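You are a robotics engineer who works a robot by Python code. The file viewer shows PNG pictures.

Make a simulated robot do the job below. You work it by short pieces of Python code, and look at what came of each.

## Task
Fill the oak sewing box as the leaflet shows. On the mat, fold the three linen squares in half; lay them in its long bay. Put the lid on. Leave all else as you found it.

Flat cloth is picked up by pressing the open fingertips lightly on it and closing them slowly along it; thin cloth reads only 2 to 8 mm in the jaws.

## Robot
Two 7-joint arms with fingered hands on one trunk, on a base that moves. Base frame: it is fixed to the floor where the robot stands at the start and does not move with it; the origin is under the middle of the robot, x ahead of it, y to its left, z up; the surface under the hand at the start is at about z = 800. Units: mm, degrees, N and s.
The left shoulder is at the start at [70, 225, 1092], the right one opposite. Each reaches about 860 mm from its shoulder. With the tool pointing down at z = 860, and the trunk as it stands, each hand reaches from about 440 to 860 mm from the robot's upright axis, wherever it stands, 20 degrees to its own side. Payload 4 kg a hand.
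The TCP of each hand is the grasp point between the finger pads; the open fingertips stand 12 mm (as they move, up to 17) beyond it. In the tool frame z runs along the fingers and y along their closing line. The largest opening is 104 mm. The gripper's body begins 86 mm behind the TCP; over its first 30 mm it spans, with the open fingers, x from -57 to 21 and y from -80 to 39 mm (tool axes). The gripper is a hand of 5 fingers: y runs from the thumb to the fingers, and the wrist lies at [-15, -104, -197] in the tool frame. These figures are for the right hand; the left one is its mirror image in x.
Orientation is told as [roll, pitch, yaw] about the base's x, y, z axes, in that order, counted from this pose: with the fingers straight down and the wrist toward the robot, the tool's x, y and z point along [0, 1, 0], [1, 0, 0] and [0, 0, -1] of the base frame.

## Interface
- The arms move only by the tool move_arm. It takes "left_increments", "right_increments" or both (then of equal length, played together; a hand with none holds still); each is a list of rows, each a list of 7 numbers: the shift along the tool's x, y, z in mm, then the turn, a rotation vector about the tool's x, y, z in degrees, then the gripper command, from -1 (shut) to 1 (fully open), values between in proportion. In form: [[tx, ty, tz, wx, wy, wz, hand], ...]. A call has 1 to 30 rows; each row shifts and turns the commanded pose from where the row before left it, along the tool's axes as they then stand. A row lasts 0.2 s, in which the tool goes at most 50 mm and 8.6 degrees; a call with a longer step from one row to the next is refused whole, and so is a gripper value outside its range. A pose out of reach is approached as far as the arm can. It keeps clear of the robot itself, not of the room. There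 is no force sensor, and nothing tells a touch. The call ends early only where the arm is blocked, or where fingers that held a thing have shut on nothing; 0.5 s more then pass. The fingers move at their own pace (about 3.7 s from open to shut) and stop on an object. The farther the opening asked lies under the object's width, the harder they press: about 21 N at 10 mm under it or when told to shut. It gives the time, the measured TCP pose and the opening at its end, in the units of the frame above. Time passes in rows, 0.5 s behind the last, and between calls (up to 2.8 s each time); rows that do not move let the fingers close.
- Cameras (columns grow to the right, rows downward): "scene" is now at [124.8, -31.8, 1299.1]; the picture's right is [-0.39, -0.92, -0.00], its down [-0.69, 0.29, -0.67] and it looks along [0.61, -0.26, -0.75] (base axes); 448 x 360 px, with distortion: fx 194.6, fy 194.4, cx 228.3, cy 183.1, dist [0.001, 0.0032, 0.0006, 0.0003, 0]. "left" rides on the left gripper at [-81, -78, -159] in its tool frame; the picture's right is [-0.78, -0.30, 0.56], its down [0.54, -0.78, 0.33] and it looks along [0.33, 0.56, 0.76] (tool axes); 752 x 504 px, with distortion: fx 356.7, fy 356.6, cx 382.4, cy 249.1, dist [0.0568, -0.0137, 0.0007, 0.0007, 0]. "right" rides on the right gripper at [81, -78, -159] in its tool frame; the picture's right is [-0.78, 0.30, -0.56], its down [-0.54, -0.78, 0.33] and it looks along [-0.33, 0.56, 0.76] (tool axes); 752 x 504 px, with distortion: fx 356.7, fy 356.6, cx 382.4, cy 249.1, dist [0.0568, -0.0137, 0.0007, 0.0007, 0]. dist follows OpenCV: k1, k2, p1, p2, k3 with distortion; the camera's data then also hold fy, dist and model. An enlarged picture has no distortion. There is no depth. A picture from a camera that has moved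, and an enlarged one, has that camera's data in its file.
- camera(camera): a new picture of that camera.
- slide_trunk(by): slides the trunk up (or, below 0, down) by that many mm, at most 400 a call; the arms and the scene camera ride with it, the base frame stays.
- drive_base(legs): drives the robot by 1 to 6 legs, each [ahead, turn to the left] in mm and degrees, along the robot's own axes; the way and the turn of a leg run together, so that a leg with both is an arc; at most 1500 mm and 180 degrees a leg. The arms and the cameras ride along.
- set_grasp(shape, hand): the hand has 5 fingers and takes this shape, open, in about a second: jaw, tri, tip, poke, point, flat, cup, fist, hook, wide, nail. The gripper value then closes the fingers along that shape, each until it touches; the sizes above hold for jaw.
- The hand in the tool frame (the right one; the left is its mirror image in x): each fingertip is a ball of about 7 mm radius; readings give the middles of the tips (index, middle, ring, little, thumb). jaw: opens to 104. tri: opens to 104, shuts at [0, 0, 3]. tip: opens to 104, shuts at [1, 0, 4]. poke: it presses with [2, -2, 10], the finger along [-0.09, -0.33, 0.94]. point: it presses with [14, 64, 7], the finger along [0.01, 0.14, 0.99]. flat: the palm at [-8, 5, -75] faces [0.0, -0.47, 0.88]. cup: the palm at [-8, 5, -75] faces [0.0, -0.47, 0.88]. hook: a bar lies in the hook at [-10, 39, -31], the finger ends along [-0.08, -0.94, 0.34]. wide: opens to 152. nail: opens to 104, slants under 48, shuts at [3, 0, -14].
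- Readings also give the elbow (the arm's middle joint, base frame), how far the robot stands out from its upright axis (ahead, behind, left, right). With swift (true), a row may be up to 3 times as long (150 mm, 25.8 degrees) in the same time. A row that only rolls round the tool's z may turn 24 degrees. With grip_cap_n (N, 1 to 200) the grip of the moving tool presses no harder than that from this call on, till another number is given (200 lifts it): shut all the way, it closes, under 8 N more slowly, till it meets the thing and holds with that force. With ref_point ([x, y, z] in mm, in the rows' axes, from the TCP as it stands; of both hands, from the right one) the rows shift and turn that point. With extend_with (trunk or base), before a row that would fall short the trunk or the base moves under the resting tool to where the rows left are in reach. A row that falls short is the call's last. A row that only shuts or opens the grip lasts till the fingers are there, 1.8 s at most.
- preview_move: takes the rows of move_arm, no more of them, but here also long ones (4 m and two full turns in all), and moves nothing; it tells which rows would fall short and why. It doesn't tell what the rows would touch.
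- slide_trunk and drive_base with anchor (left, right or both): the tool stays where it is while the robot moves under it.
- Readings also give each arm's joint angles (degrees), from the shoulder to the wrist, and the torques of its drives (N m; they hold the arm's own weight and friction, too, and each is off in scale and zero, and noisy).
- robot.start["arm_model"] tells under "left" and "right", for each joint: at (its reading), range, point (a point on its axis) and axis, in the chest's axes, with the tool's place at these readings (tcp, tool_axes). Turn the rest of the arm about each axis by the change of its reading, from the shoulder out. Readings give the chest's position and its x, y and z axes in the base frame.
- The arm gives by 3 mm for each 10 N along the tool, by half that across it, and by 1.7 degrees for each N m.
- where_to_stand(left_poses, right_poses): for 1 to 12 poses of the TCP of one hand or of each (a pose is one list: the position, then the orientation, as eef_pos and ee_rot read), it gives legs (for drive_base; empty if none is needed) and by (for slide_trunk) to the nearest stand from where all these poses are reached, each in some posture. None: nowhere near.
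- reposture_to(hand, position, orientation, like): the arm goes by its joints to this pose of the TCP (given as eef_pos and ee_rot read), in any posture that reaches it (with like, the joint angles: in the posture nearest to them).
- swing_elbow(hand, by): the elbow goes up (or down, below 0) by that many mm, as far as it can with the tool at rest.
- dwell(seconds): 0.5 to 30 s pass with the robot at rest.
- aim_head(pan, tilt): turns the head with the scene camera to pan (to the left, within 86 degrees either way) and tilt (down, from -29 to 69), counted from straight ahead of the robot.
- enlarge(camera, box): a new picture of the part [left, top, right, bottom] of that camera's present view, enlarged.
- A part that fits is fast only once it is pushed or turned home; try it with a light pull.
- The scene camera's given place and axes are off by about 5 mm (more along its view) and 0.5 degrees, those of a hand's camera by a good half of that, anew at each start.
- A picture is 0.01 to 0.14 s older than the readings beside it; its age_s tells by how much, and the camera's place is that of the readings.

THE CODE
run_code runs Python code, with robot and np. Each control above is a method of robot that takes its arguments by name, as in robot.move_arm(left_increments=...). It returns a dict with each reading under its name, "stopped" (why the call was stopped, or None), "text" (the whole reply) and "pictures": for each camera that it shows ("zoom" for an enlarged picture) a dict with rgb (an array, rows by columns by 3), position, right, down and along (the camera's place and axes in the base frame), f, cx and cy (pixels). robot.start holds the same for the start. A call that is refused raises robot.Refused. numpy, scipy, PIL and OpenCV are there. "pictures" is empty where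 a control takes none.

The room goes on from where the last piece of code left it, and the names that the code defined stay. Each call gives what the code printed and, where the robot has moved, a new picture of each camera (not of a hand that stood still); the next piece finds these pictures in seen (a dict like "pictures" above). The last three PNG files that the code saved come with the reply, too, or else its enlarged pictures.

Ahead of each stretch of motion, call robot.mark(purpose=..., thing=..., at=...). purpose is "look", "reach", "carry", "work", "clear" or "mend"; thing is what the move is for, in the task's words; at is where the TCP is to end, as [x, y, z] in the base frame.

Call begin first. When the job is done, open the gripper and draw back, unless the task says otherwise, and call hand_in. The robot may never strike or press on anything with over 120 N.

Request:
begin()

```text
The code runs in /workdir/runs/start0.
t: 0.0
left_eef_pos: [597.7, 59.1, 944.3]
left_ee_rot: [-0.1, 0.0, 0.1]
left_grip_width: 103.7
left_shape: jaw
left_fingertips: [[-5.9, 58.5, 3.5], [10.4, 59.2, 4.1], [27.2, 59.8, 0.5], [43.2, 56.7, -19.2], [-0.3, -59.4, 1.8]]
left_joint angles: [74.0, 21.9, -60.2, 97.7, 42.6, -98.0, 59.0]
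left_joint torques: [17.43, -1.49, 6.2, -0.32, -0.7, 0.11, 0.0]
left_elbow: [373.0, 332.0, 1016.0]
right_eef_pos: [465.7, -395.0, 1033.1]
right_ee_rot: [0.0, 0.1, 0.0]
right_grip_width: 103.7
right_shape: jaw
right_fingertips: [[6.5, 57.9, 2.8], [-11.3, 59.3, 3.7], [-28.0, 58.6, 0.3], [-42.4, 56.1, -18.9], [-0.7, -58.5, 1.9]]
right_joint angles: [4.5, 106.9, 10.6, 116.4, 93.3, -63.4, 31.9]
right_joint torques: [7.47, 8.6, 4.39, -2.28, -0.34, 0.53, 0.09]
right_elbow: [82.0, -540.0, 1193.0]
trunk travel left (down, up): [-587.0, 353.0]
robot x, y, heading: [-2.4, 1.6, -0.2]
stands out: [670.0, 270.0, 410.0, 620.0]
chest position: [0.2, -0.2, 1092.2]
chest axes: [[1.0, 0.0, -0.0002], [0.0, 1.0, 0.0001], [0.0002, -0.0001, 1.0]]
head pan, tilt: [-23.0, 48.2]
at 0 s; pictures: scene, right, left
```

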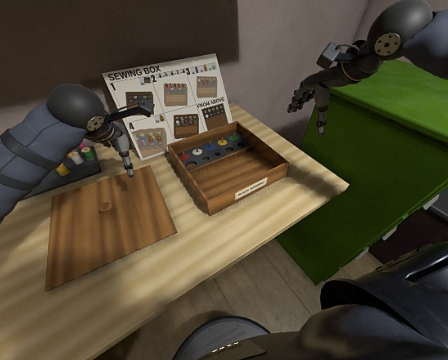

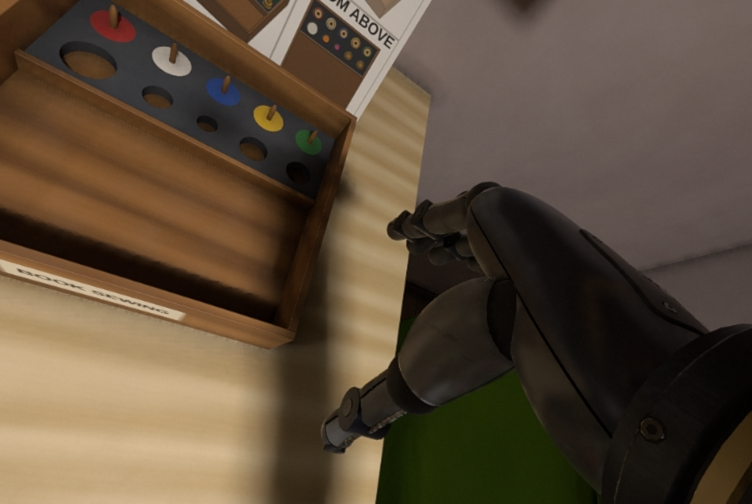

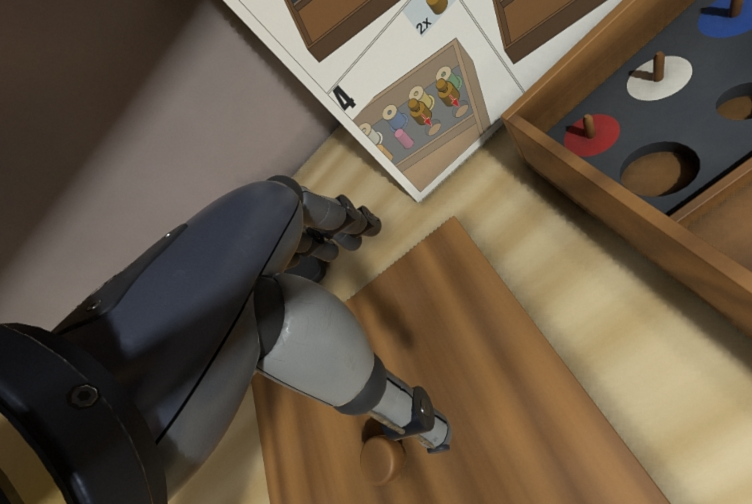

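```python
print(robot.start.keys())
r=robot.enlarge(camera="scene", box=[95,45,245,165])
print(r['text'])
print(robot.start['arm_model'])
```

```text
dict_keys(['stopped', 'text', 't', 'left_eef_pos', 'left_ee_rot', 'left_grip_width', 'left_shape', 'left_fingertips', 'left_joint angles', 'left_joint torques', 'left_elbow', 'right_eef_pos', 'right_ee_rot', 'right_grip_width', 'right_shape', 'right_fingertips', 'right_joint angles', 'right_joint torques', 'right_elbow', 'trunk travel left (down, up)', 'robot x, y, heading', 'stands out', 'chest position', 'chest axes', 'head pan, tilt', 'pictures', 'arm_model'])
2.99 times; it has an f, cx and cy of its own
{'left': {'at': [74.0, 21.9, -60.18, 97.67, 42.6, -97.96, 58.97], 'range': [[-66.0, 170.0], [-23.0, 147.0], [-147.0, 147.0], [2.0, 144.0], [-164.0, 164.0], [-115.0, 115.0], [-172.0, 172.0]], 'point': [[69.8, 155.1, 0.1], [69.8, 225.1, 0.0], [158.1, 262.1, -25.3], [373.1, 332.1, -76.5], [424.3, 253.3, -38.9], [492.8, 74.6, 49.5], [525.9, 74.6, 5.6]], 'axis': [[0.0, -1.0, 0.0001], [0.2755, 0.0001, 0.9613], [-0.8919, -0.3729, 0.2556], [-0.0607, -0.4615, -0.8851], [-0.3251, 0.8475, -0.4196], [-0.6834, -0.5172, -0.5152], [-0.6023, 0.0008, 0.7982]], 'slides': [False, False, False, False, False, False, False], 'tcp': [597.4, 59.4, -147.6], 'tool_axes': [[-0.0012, 1.0, -0.0019], [1.0, 0.0012, 0.0007], [0.0007, -0.0019, -1.0]]}, 'right': {'at': [4.5, 106.89, 10.62, 116.37, 93.31, -63.44, 31.88], 'range': [[-66.0, 170.0], [-23.0, 147.0], [-147.0, 147.0], [2.0, 144.0], [-164.0, 164.0], [-115.0, 115.0], [-172.0, 172.0]], 'point': [[69.8, -154.9, 0.1], [69.8, -224.9, 0.1], [67.6, -319.6, 28.8], [81.6, -539.5, 100.8], [176.6, -509.3, 117.9], [361.2, -409.6, 138.6], [394.2, -409.6, 94.7]], 'axis': [[0.0, -1.0, 0.0001], [-0.9969, 0.0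, -0.0787], [-0.0229, -0.9568, 0.2897], [-0.2578, 0.2856, 0.923], [0.8756, 0.473, 0.0981], [0.4228, -0.8486, 0.318], [0.6006, -0.0004, -0.7996]], 'slides': [False, False, False, False, False, False, False], 'tcp': [465.3, -394.7, -58.8], 'tool_axes': [[-0.0006, 1.0, -0.001], [1.0, 0.0006, -0.0015], [-0.0015, -0.001, -1.0]]}}
at 0 s; pictures: 002_zoom.png
```

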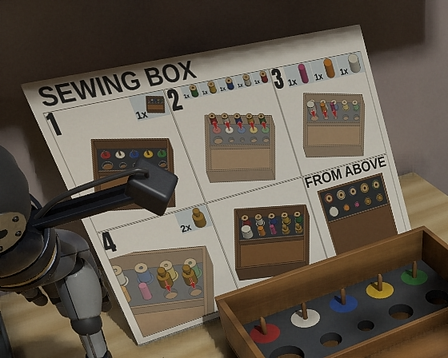

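```python
from PIL import Image
import cv2
def save(p,name,scale=1):
    im=Image.fromarray(p['rgb'] if isinstance(p,dict) else p)
    if scale!=1: im=im.resize((int(im.width*scale),int(im.height*scale)),Image.BICUBIC)
    im.save(name)
def zoom(cam,box,name=None,scale=1):
    r=robot.enlarge(camera=cam,box=box)
    p=r['pictures']['zoom']
    if name: save(p,name,scale)
    return p
p1=zoom('scene',[145,60,220,120],'z1.png',2)
p2=zoom('scene',[160,90,235,150],'z2.png',2)
p3=zoom('scene',[110,100,185,160],'z3.png',2)
print(p1.keys())
```

```text
dict_keys(['position', 'right', 'down', 'along', 'f', 'cx', 'cy', 'age_s', 'rgb'])
at 0 s; pictures: z1.png, z2.png, z3.png
```

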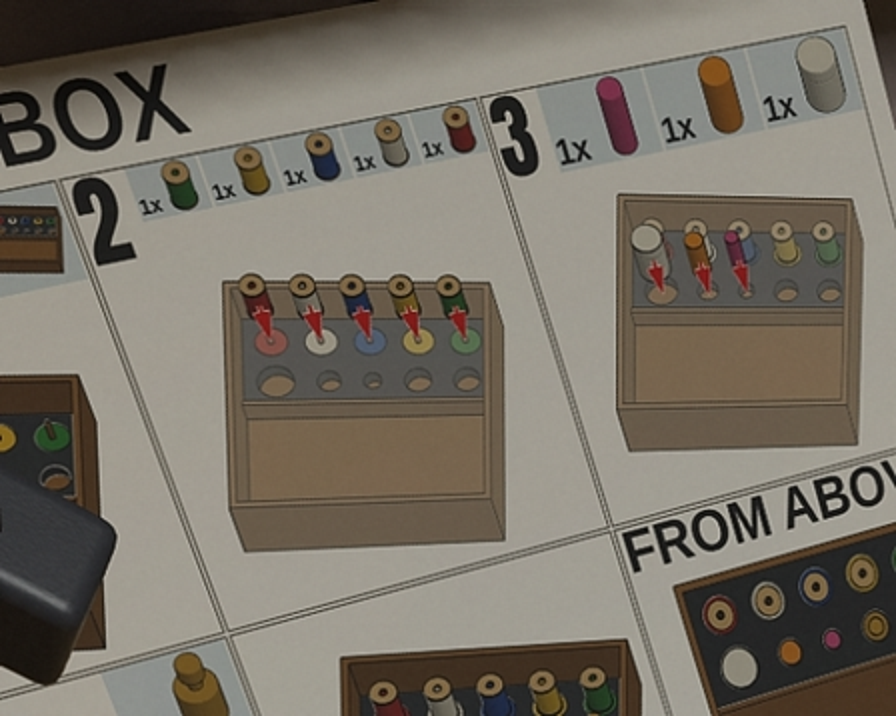

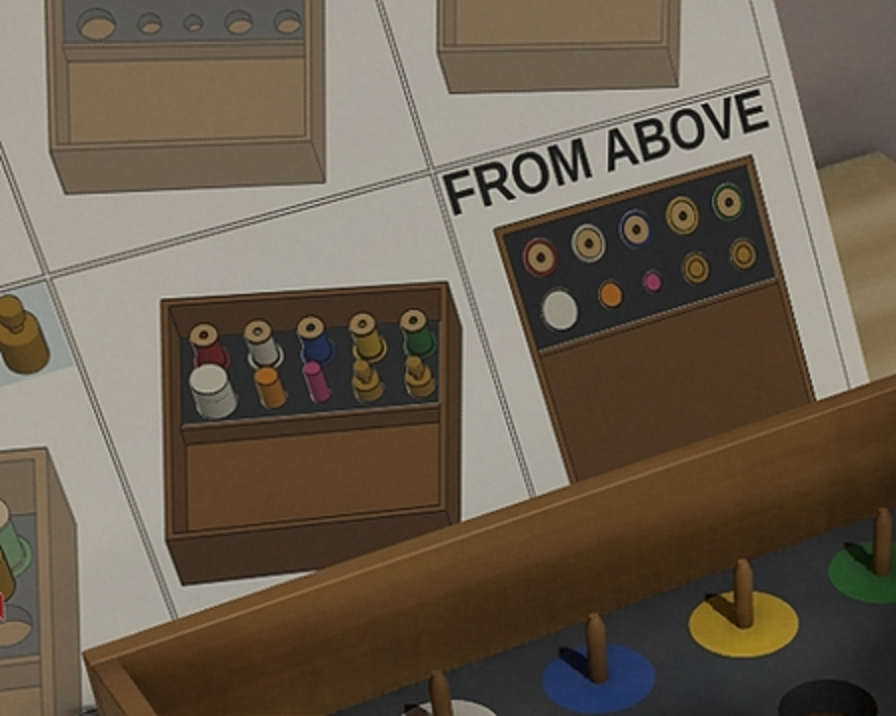

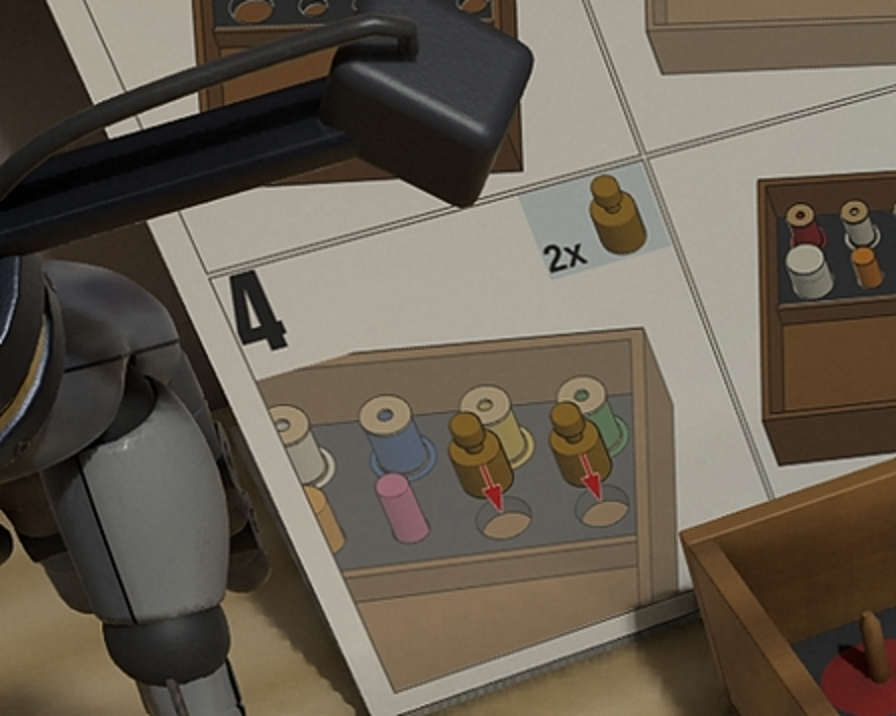

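```python
robot.mark(purpose="look", thing="parts, mat and linen squares", at=[597.7,59.1,944.3])
r=robot.aim_head(pan=30,tilt=45)
print(r['text'])
```

```text
t: 1.6
left_eef_pos: [597.6, 59.1, 944.3]
left_ee_rot: [-0.1, 0.0, 0.1]
left_grip_width: 103.7
left_shape: jaw
left_fingertips: [[-5.9, 58.5, 3.5], [10.4, 59.2, 4.1], [27.2, 59.8, 0.5], [43.2, 56.7, -19.2], [-0.3, -59.4, 1.8]]
left_joint angles: [74.0, 21.9, -60.2, 97.7, 42.6, -98.0, 59.0]
left_joint torques: [17.03, -1.58, 6.34, -0.11, -0.64, 0.14, 0.01]
left_elbow: [373.0, 332.0, 1016.0]
right_eef_pos: [465.6, -395.0, 1033.1]
right_ee_rot: [0.0, 0.1, 0.0]
right_grip_width: 103.7
right_shape: jaw
right_fingertips: [[6.5, 57.9, 2.8], [-11.3, 59.3, 3.7], [-28.0, 58.6, 0.3], [-42.4, 56.1, -18.9], [-0.7, -58.5, 1.9]]
right_joint angles: [4.5, 106.9, 10.6, 116.4, 93.3, -63.4, 31.9]
right_joint torques: [7.32, 8.45, 4.06, -2.2, -0.33, 0.54, 0.08]
right_elbow: [82.0, -540.0, 1193.0]
trunk travel left (down, up): [-587.0, 353.0]
robot x, y, heading: [-2.4, 1.6, -0.2]
stands out: [670.0, 270.0, 410.0, 620.0]
chest position: [0.2, -0.2, 1092.2]
chest axes: [[1.0, 0.0, -0.0001], [0.0, 1.0, 0.0001], [0.0001, -0.0001, 1.0]]
head pan, tilt: [29.9, 44.9]
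at 2 s; pictures: scene
```

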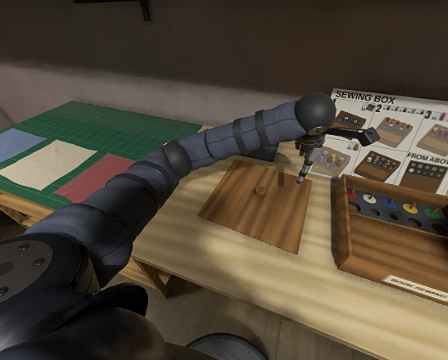

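```python
S1=seen['scene']
print({k:v for k,v in S1.items() if k!='rgb'})
a=zoom('scene',[0,90,160,220],'z1.png',2)
b=zoom('scene',[180,120,340,260],'z2.png',2)
r=robot.aim_head(pan=60,tilt=42)
```

```text
{'position': array([ 122.9,   41.5, 1303.8]), 'right': array([ 4.983e-01, -8.670e-01, -2.000e-04]), 'down': array([-0.6124, -0.3519, -0.7079]), 'along': array([ 0.6136,  0.3529, -0.7063]), 'f': 194.6, 'cx': 228.3, 'cy': 183.1, 'fy': 194.4, 'dist': array([0.001 , 0.0032, 0.0006, 0.0003, 0.    ]), 'model': 'radial', 'age_s': 0.099}
at 3 s; pictures: scene, z1.png, z2.png
```

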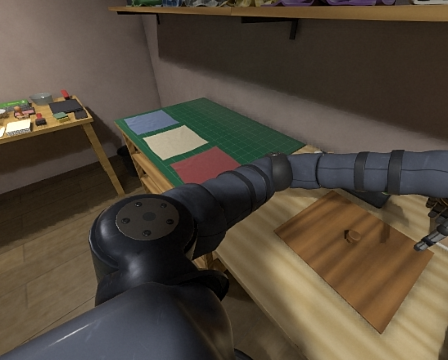

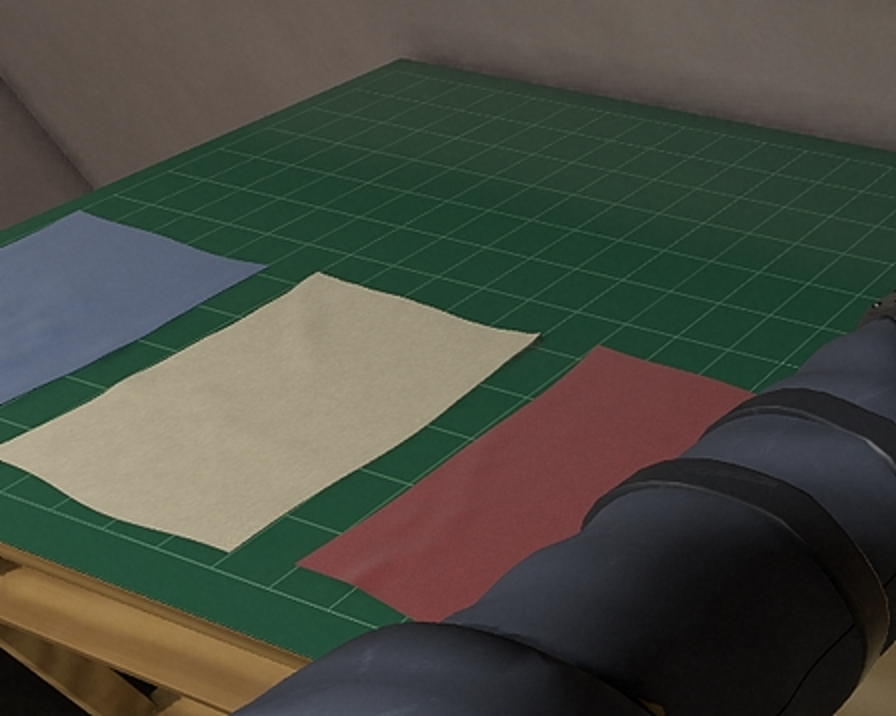

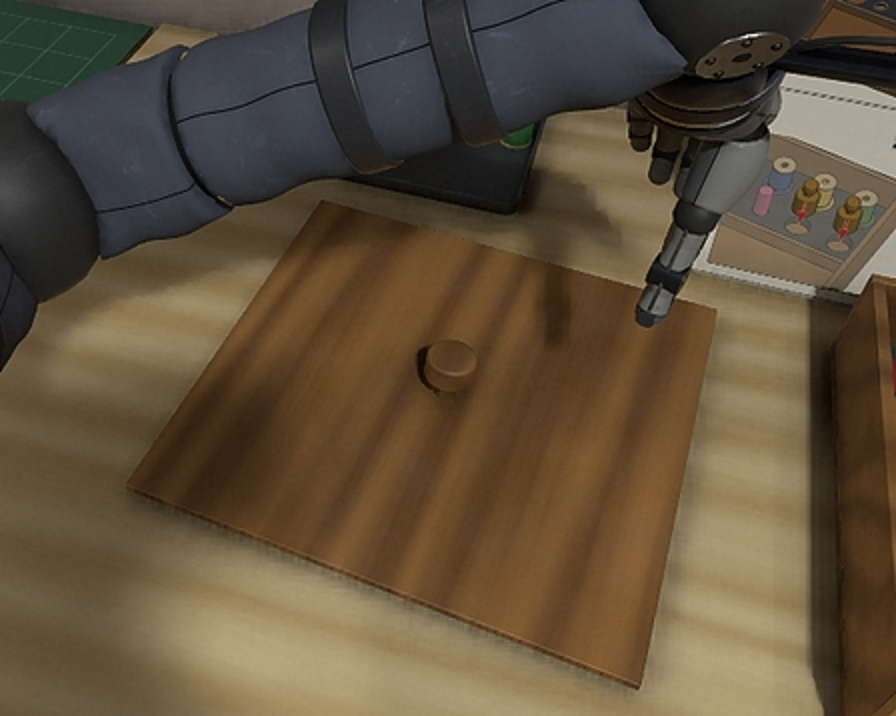

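```python
from scipy.spatial.transform import Rotation as Rot
np.set_printoptions(precision=1,suppress=True,linewidth=160)
def ray(p,u,v):
    f=p['f']; fy=p.get('fy',f)
    x=(u-p['cx'])/f; y=(v-p['cy'])/fy
    if p.get('dist') is not None:
        K=np.array([[f,0,p['cx']],[0,fy,p['cy']],[0,0,1.]])
        q=cv2.undistortPoints(np.array([[[u,v]]],float),K,np.array(p['dist'],float))[0,0]
        x,y=q
    d=x*np.array(p['right'])+y*np.array(p['down'])+np.array(p['along'])
    return np.array(p['position'],float),d/np.linalg.norm(d)
def onz(p,u,v,z):
    o,d=ray(p,u,v); return o+d*(z-o[2])/d[2]
def proj(p,X):
    X=np.atleast_2d(np.array(X,float))-np.array(p['position'])
    c=np.stack([X@np.array(p['right']),X@np.array(p['down']),X@np.array(p['along'])],1)
    x=c[:,0]/c[:,2]; y=c[:,1]/c[:,2]
    if p.get('dist') is not None:
        k1,k2,p1,p2,k3=p['dist']; r2=x*x+y*y; g=1+k1*r2+k2*r2**2+k3*r2**3
        x,y=x*g+2*p1*x*y+p2*(r2+2*x*x), y*g+p1*(r2+2*y*y)+2*p2*x*y
    return np.stack([x*p['f']+p['cx'],y*p.get('fy',p['f'])+p['cy']],1)
def tri(obs):
    A=np.zeros((3,3));b=np.zeros(3);rs=[]
    for p,u,v in obs:
        o,d=ray(p,u,v);M=np.eye(3)-np.outer(d,d);A+=M;b+=M@o;rs.append((o,M))
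    X=np.linalg.solve(A,b)
    return X,[round(float(np.linalg.norm(M@(X-o))),1) for o,M in rs]
S0=robot.start['pictures']['scene'];L0=robot.start['pictures']['left'];R0=robot.start['pictures']['right']
S2=seen['scene']
for n,uv in dict(blue_far1=(80,210),blue_far2=(266,266),cr1=(319,272),cr2=(540,334),cr3=(230,551),cr4=(0,450),red1=(600,347),red4=(297,566),matfar=(400,58),matnear=(305,660)).items():
    print(n,onz(a,uv[0]/2,uv[1]/2,800))
for n,uv in dict(l1=(324,201),l2=(716,310),l3=(640,685),l4=(127,486),knob=(451,357),tray=(512,210)).items():
    print(n,onz(b,uv[0]/2,uv[1]/2,810))
print(tri([(b,716/2,310/2),(L0,456,216)]))
print(tri([(b,451/2,357/2),(L0,381,460)]))
print(tri([(S0,168,145),(L0,503,118)]))
print(tri([(S0,290,165),(R0,292,340)]))
print(tri([(S0,237,121),(R0,356,118)]))
c=zoom('scene',[100,80,260,210],'z1.png',2)
```

```text
blue_far1 [ 360.3 1443.1  800. ]
blue_far2 [ 394.7 1190.7  800. ]
cr1 [ 412.2 1141.   800. ]
cr2 [449.8 893.6 800. ]
cr3 [200.9 850.3 800. ]
cr4 [ 171.4 1097.9  800. ]
red1 [462.4 836.7 800. ]
red4 [215.2 799.2 800. ]
matfar [ 712.  1530.4  800. ]
matnear [176.7 717.2 800. ]
l1 [687.  330.6 810. ]
l2 [715.7  29.4 810. ]
l3 [414.   -1.3 810. ]
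l4 [383.5 301.9 810. ]
knob [579.4 174.7 810. ]
tray [751.1 196.  810. ]
(array([725.5,  25.7, 799.7]), [3.8, 3.8])
(array([551.1, 163.5, 836.2]), [4.6, 4.6])
(array([722.8, -54.4, 876.4]), [1.0, 1.0])
(array([ 484.5, -408.2,  854.9]), [0.3, 0.3])
(array([ 783.8, -352.1,  865.3]), [3.0, 3.0])
at 3 s; pictures: z1.png
```

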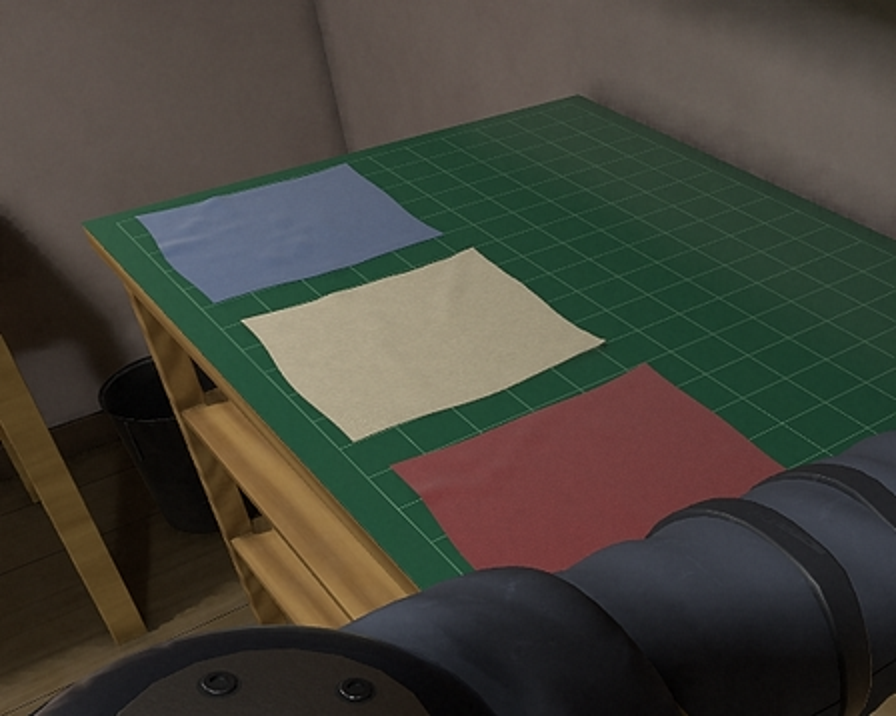

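```python
r=robot.aim_head(pan=-15,tilt=40)
S3=robot.camera(camera='scene')['pictures']['scene']
print(proj(S3,[[800,300,820],[650,-220,820]]))
u,v=proj(S3,[[830,300,820]])[0]
t3=zoom('scene',[int(u-50),int(v-40),int(u+50),int(v+40)],'z1.png',2)
u,v=proj(S3,[[620,-220,830]])[0]
b3=zoom('scene',[int(u-75),int(v-60),int(u+75),int(v+60)],'z2.png',2)
```

```text
[[102.2 187.4]
 [243.8 189.3]]
at 5 s; pictures: scene, z1.png, z2.png
```

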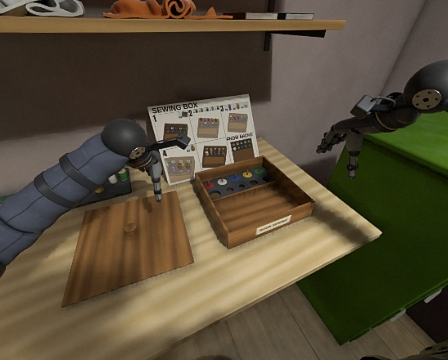

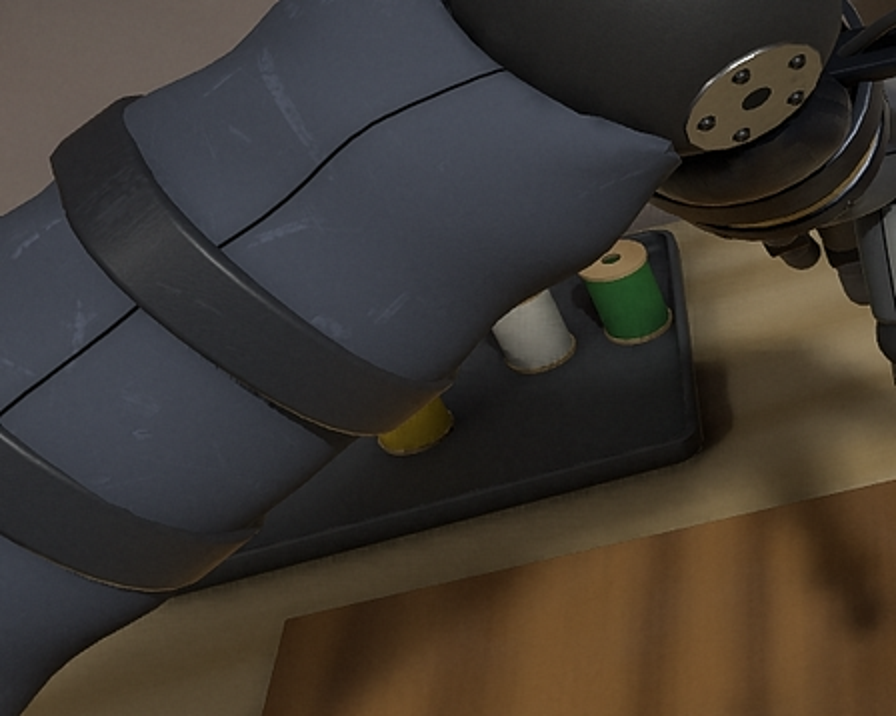

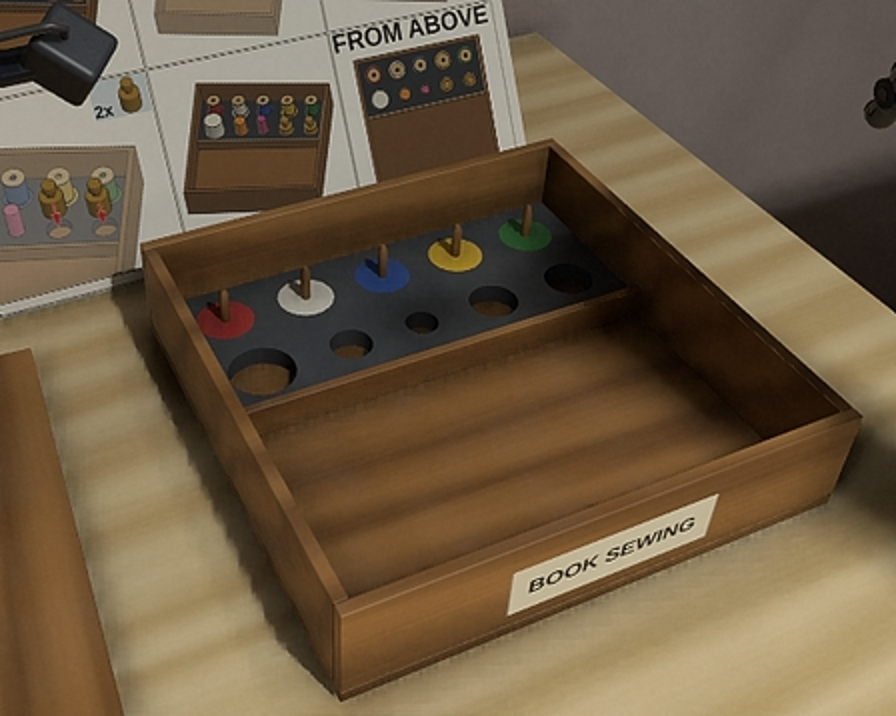

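```python
zl=zoom('left',[490,0,752,250],'z1.png',1.5)
zr=zoom('right',[0,0,370,250],'z2.png',1.5)
u,v=proj(S3,[[700,-200,830]])[0]
zs=zoom('scene',[190,150,290,210],'z3.png',2)
print(zl['rgb'].shape,zr['rgb'].shape,zs['rgb'].shape)
```

```text
(503, 752, 3) (503, 752, 3) (358, 448, 3)
at 5 s; pictures: z1.png, z2.png, z3.png
```

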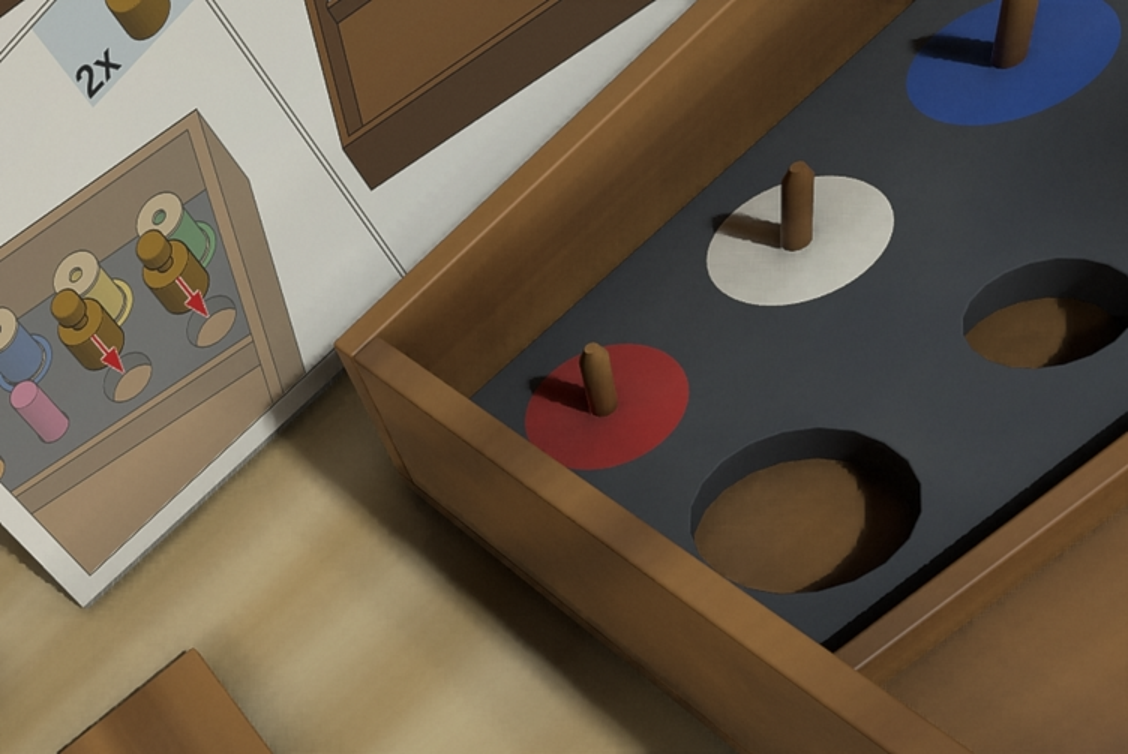

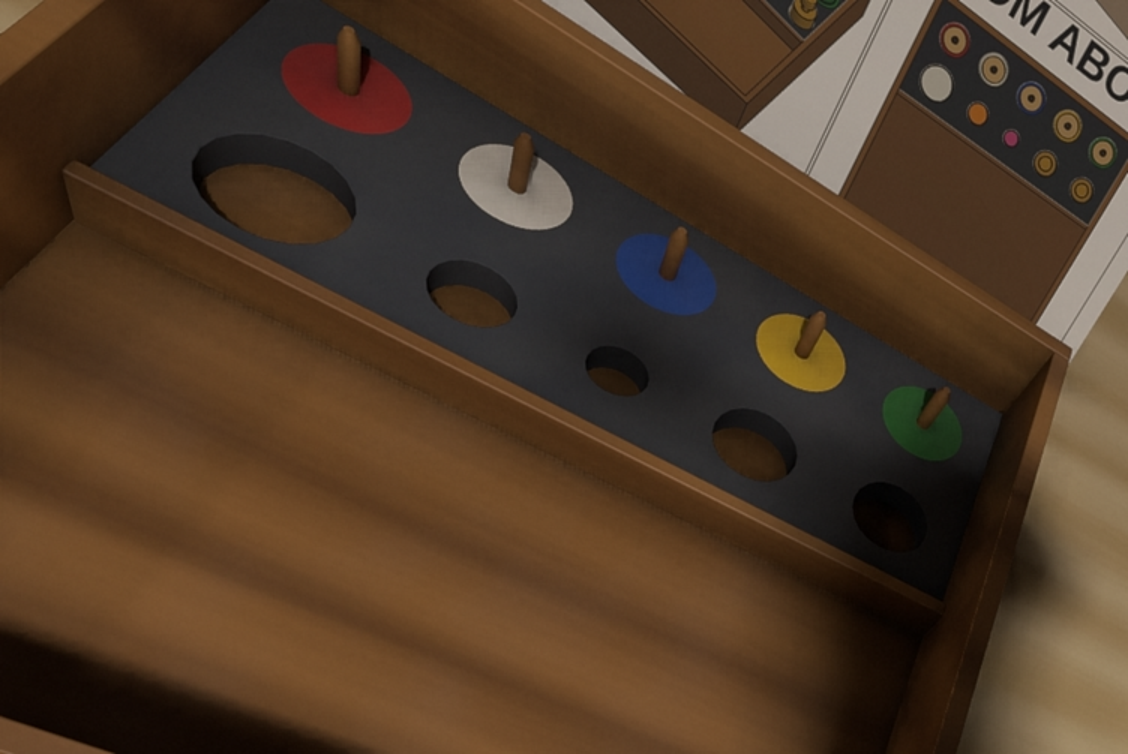

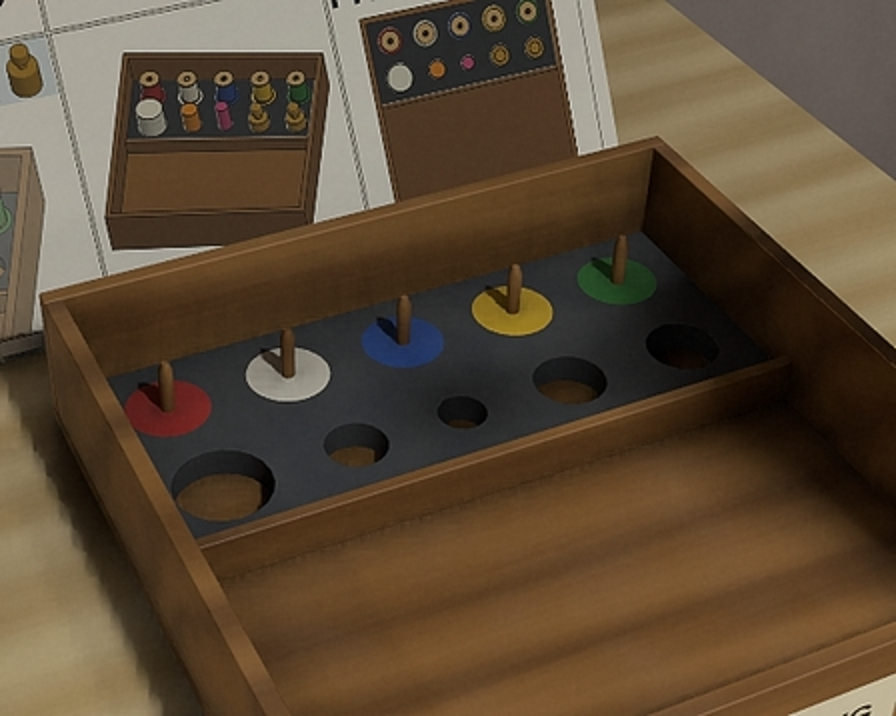

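```python
def P(p,u,v,s): return (p,(u+0.5)/s-0.5,(v+0.5)/s-0.5)
l=lambda u,v:P(zl,u,v,1.5); rr=lambda u,v:P(zr,u,v,1.5); s=lambda u,v:P(zs,u,v,2); bb=lambda u,v:P(b3,u,v,2)
pts={
'red tip':[l(593,346),rr(347,29),s(165,363)],
'white tip':[l(800,164),rr(525,135),s(287,329)],
'blue tip':[rr(681,229),s(404,296)],
'yel tip':[rr(819,313),s(516,265)],
'grn tip':[rr(945,389),s(621,236)],
'red base':[l(604,407),rr(347,88),s(168,408)],
'white base':[l(798,241),rr(516,186),s(288,374)],
'blue base':[l(1011,58),rr(667,273),s(403,342)],
'yel base':[rr(801,352),s(512,311)],
'grn base':[rr(923,423),s(617,281)],
'h1':[l(806,510),rr(274,188),s(223,485)],
'h2':[l(1050,312),rr(472,293),s(356,445)],
'h3':[rr(617,370),s(462,412)],
'h4':[rr(754,445),s(569,381)],
'h5':[rr(890,516),s(682,346)],
'c far left':[l(336,344),s(41,297)],
'c far right':[rr(1071,349),s(659,137)],
'lidc':[l(190,650),bb(30,349)],
}
for k,o in pts.items():
    print(k,*tri(o), '| LR', tri(o[:2]) if len(o)==3 else '')
print(tri([(R0,291,343),bb(861,416)]))
for n,uv in dict(fl=(141,245),fr=(553,139),nr=(861,416),nl=(336,606)).items(): print(n,onz(*bb(*uv),866))
for n,uv in dict(nlb=(340,698),nrb=(830,502)).items(): print(n,onz(*bb(*uv),800))
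for uv in [(381,236),(200,328),(133,358),(270,140)]: print(onz(S3,*uv,800))
```

```text
red tip [699.8 -99.5 847.8] [3.5, 4.0, 4.5] | LR (array([ 698.2, -101.9,  848.1]), [2.9, 2.9])
white tip [ 708.8 -154.5  848.6] [3.6, 4.0, 4.6] | LR (array([ 707.5, -156.9,  848.8]), [2.8, 2.8])
blue tip [ 723.1 -208.   842.8] [3.4, 3.4] | LR 
yel tip [ 731.2 -263.3  843.8] [3.4, 3.4] | LR 
grn tip [ 742.6 -319.   842. ] [3.4, 3.4] | LR 
red base [700.1 -99.2 822.4] [3.3, 3.9, 4.6] | LR (array([ 698.6, -101.6,  822.5]), [2.7, 2.7])
white base [ 708.8 -154.3  823.4] [3.4, 3.9, 4.6] | LR (array([ 707.5, -156.7,  823.5]), [2.7, 2.7])
blue base [ 717.7 -209.3  823.9] [3.4, 3.7, 4.4] | LR (array([ 716.7, -211.6,  824.1]), [2.6, 2.6])
yel base [ 733.1 -263.8  816.4] [3.1, 3.1] | LR 
grn base [ 743.  -319.8  816.1] [3.1, 3.1] | LR 
h1 [ 646.4 -112.6  823.3] [3.5, 3.6, 5.0] | LR (array([ 645. , -115.3,  823.5]), [2.3, 2.3])
h2 [ 656.9 -171.4  823.2] [3.5, 3.6, 4.7] | LR (array([ 655.8, -173.9,  823.4]), [2.5, 2.5])
h3 [ 669.7 -219.3  817.2] [3.3, 3.3] | LR 
h4 [ 678.7 -271.8  816.3] [3.2, 3.2] | LR 
h5 [ 688.2 -329.5  817.3] [2.9, 2.9] | LR 
c far left [724.3 -52.3 877.2] [3.1, 3.1] | LR 
c far right [ 787.1 -353.2  864. ] [2.8, 2.8] | LR 
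lidc [718.4  26.2 811.9] [3.2, 3.2] | LR 
(array([ 479.9, -401.3,  871.6]), [4.3, 4.3])
fl [738.5 -50.1 866. ]
fr [ 789.  -352.5  866. ]
nr [ 487.6 -403.3  866. ]
nl [ 442.7 -101.1  866. ]
nlb [ 436.1 -101.2  800. ]
nrb [ 484.3 -402.5  800. ]
[ 358.2 -568.3  800. ]
[268.1   5.3 800. ]
[254.1 139.8 800. ]
[1024.4 -498.1  800. ]
at 5 s; pictures: none, as the robot has not moved
```

```python
robot.mark(purpose="look", thing="table edge and floor room", at=[597.7,59.1,944.3])
r=robot.aim_head(pan=12,tilt=69)
S4=robot.camera(camera='scene')['pictures']['scene']
z4=zoom('scene',[60,140,390,360],'z1.png',2)
for x in (800,860,920):
    print(x,robot.where_to_stand(left_poses=[[x,400,850,0,0,0],[740,-320,860,0,0,-40]])['text'])
```

```text
800 legs: [[0.0, -14.0], [309.2, 0.0], [0.0, 14.0]]
by: 0.0
860 legs: [[0.0, -14.0], [309.2, 0.0], [0.0, 14.0]]
by: 0.0
920 legs: [[0.0, -14.0], [309.2, 0.0], [0.0, 14.0]]
by: 0.0
at 6 s; pictures: scene, z1.png
```

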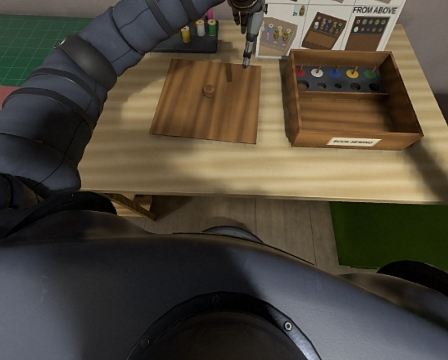

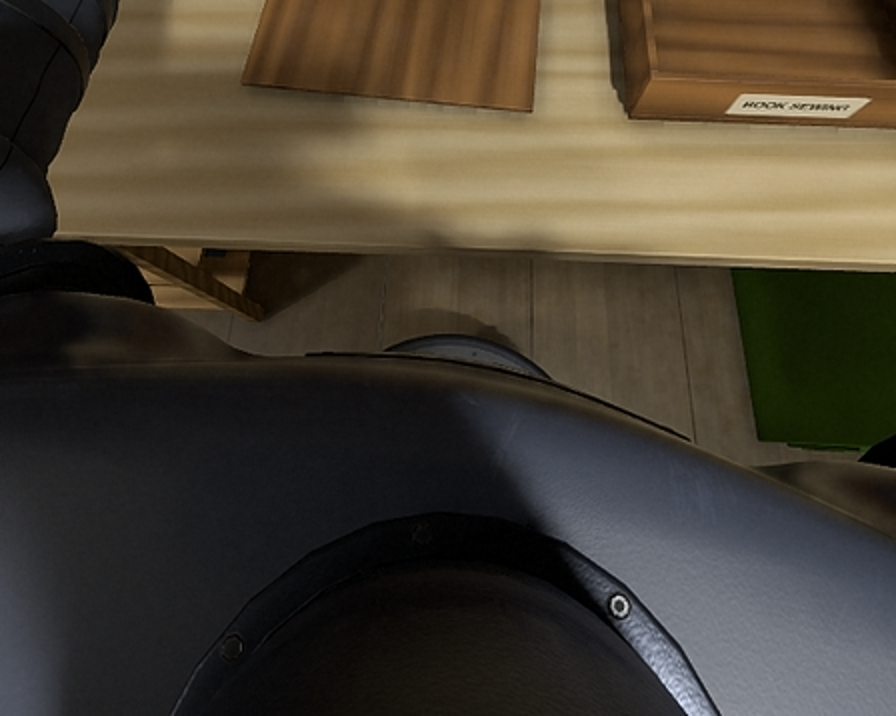

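```python
t4=zoom('scene',[150,0,230,64],'z1.png',2)
print(t4['position'])
for uv in [(80,188),(250,195),(447,202),(213,51),(155,51)]: print(uv,onz(S4,*uv,800))
AM=robot.start['arm_model']
def fk(hand,q,full=False):
    m=AM[hand]; T=np.eye(4); Ts=[]
    for i in range(7):
        a=np.array(m['axis'][i]);a=a/np.linalg.norm(a);p=np.array(m['point'][i])
        R=Rot.from_rotvec(a*np.radians(q[i]-m['at'][i])).as_matrix()
        M=np.eye(4);M[:3,:3]=R;M[:3,3]=p-R@p
        Ts.append((T@np.r_[p,1])[:3]); T=T@M
    E=np.eye(4);E[:3,:3]=Rot.from_matrix(np.array(m['tool_axes']).T).as_matrix();E[:3,3]=m['tcp']
    return (T@E,Ts) if full else T@E
R0m=np.array([[0,1,0],[1,0,0],[0,0,-1.]]).T
def rpy2R(rpy): return Rot.from_euler('xyz',rpy,degrees=True).as_matrix()@R0m
def R2rpy(R): return Rot.from_matrix(R@R0m.T).as_euler('xyz',degrees=True)
T,Ts=fk('left',AM['left']['at'],True);print(T,np.array(Ts))
print(robot.preview_move(left_increments=[[200,250,90,0,0,0,1]])['text'])
```

```text
[ 106.2   11.6 1274.1]
(80, 188) [194.4 422.5 800. ]
(250, 195) [266.3 -11.1 800. ]
(447, 202) [ 350.5 -495.9  800. ]
(213, 51) [769.3 207.4 800. ]
(155, 51) [726.6 409.  800. ]
[[  -0.     1.     0.   597.4]
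 [   1.     0.    -0.    59.4]
 [  -0.     0.    -1.  -147.6]
 [   0.     0.     0.     1. ]] [[ 69.8 155.1   0.1]
 [ 69.8 225.1   0. ]
 [158.1 262.1 -25.3]
 [373.1 332.1 -76.5]
 [424.3 253.3 -38.9]
 [492.8  74.6  49.5]
 [525.9  74.6   5.6]]
left hand would fall short: row 1 (row 1: the arm is stretched; short by 43.0 mm and 0.0 degrees; no clear posture reaches the last pose from here; it does with the base 100.0 mm ahead and 0.0 to the left; with extend_with the robot looks for a place from which the rows are in reach)
left fingertips at the last pose, as now bent (base frame): [[905.0, 253.0, 851.0], [906.0, 270.0, 850.0], [907.0, 287.0, 854.0], [904.0, 302.0, 873.0], [788.0, 259.0, 852.0]]
at 6 s; pictures: scene, z1.png
```

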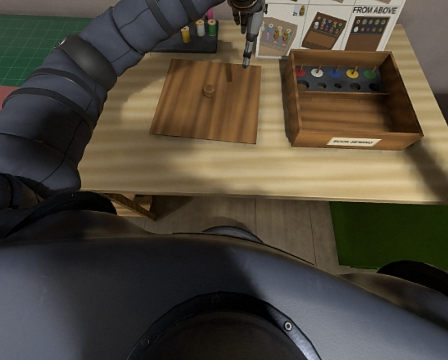

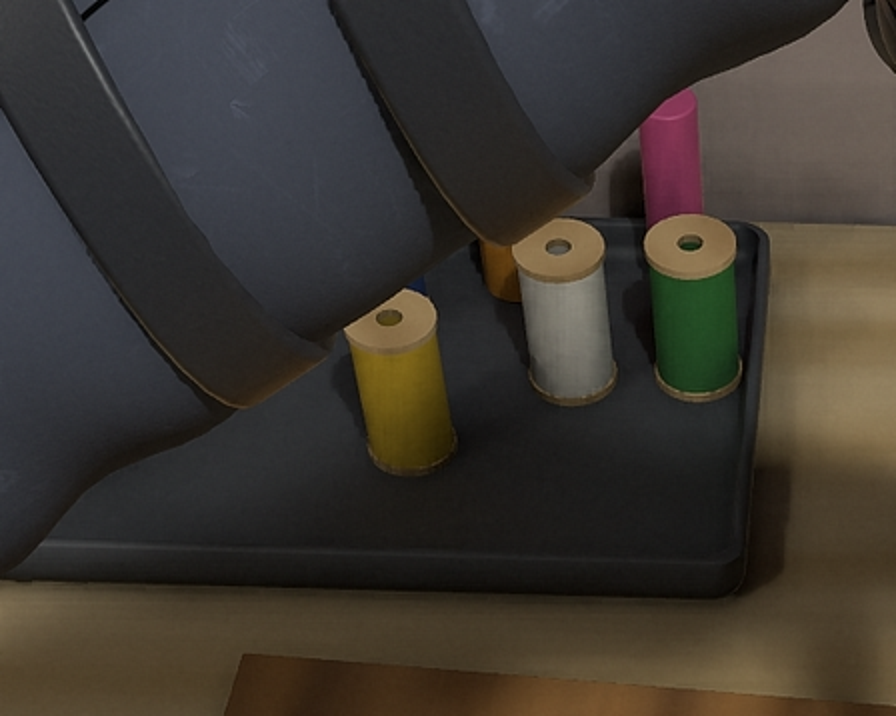

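```python
t=lambda u,v:P(t4,u,v,2); t3f=lambda u,v:P(t3,u,v,2)
for n,(bot,top,w) in dict(yel=((413,444),(391,318),(346,437)),wht=((574,376),(558,247),(513,605)),grn=((698,372),(690,243),(644,736))).items():
    B=onz(*t(*bot),806); o,d=ray(*t(*top)); k=((B[:2]-o[:2])@d[:2])/(d[:2]@d[:2]); Tp=o+k*d
    print(n,B,Tp,np.linalg.norm(onz(*t(w[0],top[1]),Tp[2])-onz(*t(w[1],top[1]),Tp[2])))
print('tray',onz(*t(740,597),800),onz(*t(0,580),800),onz(*t(768,228),812), 'wall',onz(*t(830,224),800))
print('orange',onz(*t(510,285),806))
print(tri([t(690,243),t3f(611,259)]))
from scipy.optimize import least_squares
def ik(hand,pos,R,base=(0,0,0),cz=1092.2,q0=None,w=0.02):
    m=AM[hand];lo,hi=np.array(m['range']).T
    Rb=Rot.from_euler('z',base[2],degrees=True).as_matrix()
    p=Rb.T@(np.array(pos,float)-[base[0],base[1],cz]);Rr=Rb.T@R
    q0=np.array(m['at'] if q0 is None else q0,float)
    def f(q):
        T=fk(hand,q); return np.r_[T[:3,3]-p,Rot.from_matrix(T[:3,:3]@Rr.T).as_rotvec(degrees=True)*3,(q-q0)*w]
    s=least_squares(f,np.clip(q0,lo+2.1,hi-2.1),bounds=(lo+2,hi-2))
    return s.x,np.linalg.norm(s.fun[:6])
```

```text
yel [798.9 311.3 806. ] [799.1 310.8 842.9] 27.99563376199348
wht [842.3 269.  806. ] [842.2 269.1 843.4] 28.79315603636159
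grn [852.6 229.5 806. ] [852.7 229.2 843.4] 28.82546594536749
tray [759.2 193.7 800. ] [718.4 424.8 800. ] [920.4 221.2 812. ] wall [948.1 206.1 800. ]
orange [883.2 302.1 806. ]
(array([875.3, 236.9, 831.7]), [1.7, 1.7])
at 6 s; pictures: none, as the robot has not moved
```

```python
th=np.radians(9.7); nT=np.array([np.cos(th),np.sin(th),0]); eT=np.array([-np.sin(th),np.cos(th),0])
def onwall(p,u,v,dist=975):
    o,d=ray(p,u,v); return o+d*(dist-o@nT)/(d@nT)
for p,uv in [(S3,(326,36)),(S3,(268,50)),(S3,(100,32)),(S2,(293,39)),(S2,(158,24)),(S1,(148,20))]:
    print(uv,onwall(p,*uv))
for D in (700,750,800):
    print(D,onwall(S3,345,24,D),onwall(S3,345,24,D)@eT, onwall(S3,326,36)@eT,onwall(S3,100,27,D))
save(S3,'z1.png',2.5);save(S2,'z2.png',2.5)
```

```text
(326, 36) [1118.1 -754.4 1252.6]
(268, 50) [1065.3 -445.6 1212. ]
(100, 32) [ 961.4  162.2 1282.1]
(293, 39) [ 847.1  830.8 1209.9]
(158, 24) [ 621.7 2149.9 1211.2]
(148, 20) [ 847.   831.4 1214.9]
700 [ 809.8 -582.7 1300. ] -710.812897226246 -931.9964232656355 [ 693.2   99.1 1299.5]
750 [ 868.9 -631.8 1299.1] -769.1193024593116 -931.9964232656355 [ 742.1  109.7 1298.5]
800 [ 928.  -680.8 1298.1] -827.4257076923769 -931.9964232656355 [ 791.   120.4 1297.4]
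at 6 s; pictures: z1.png, z2.png
```

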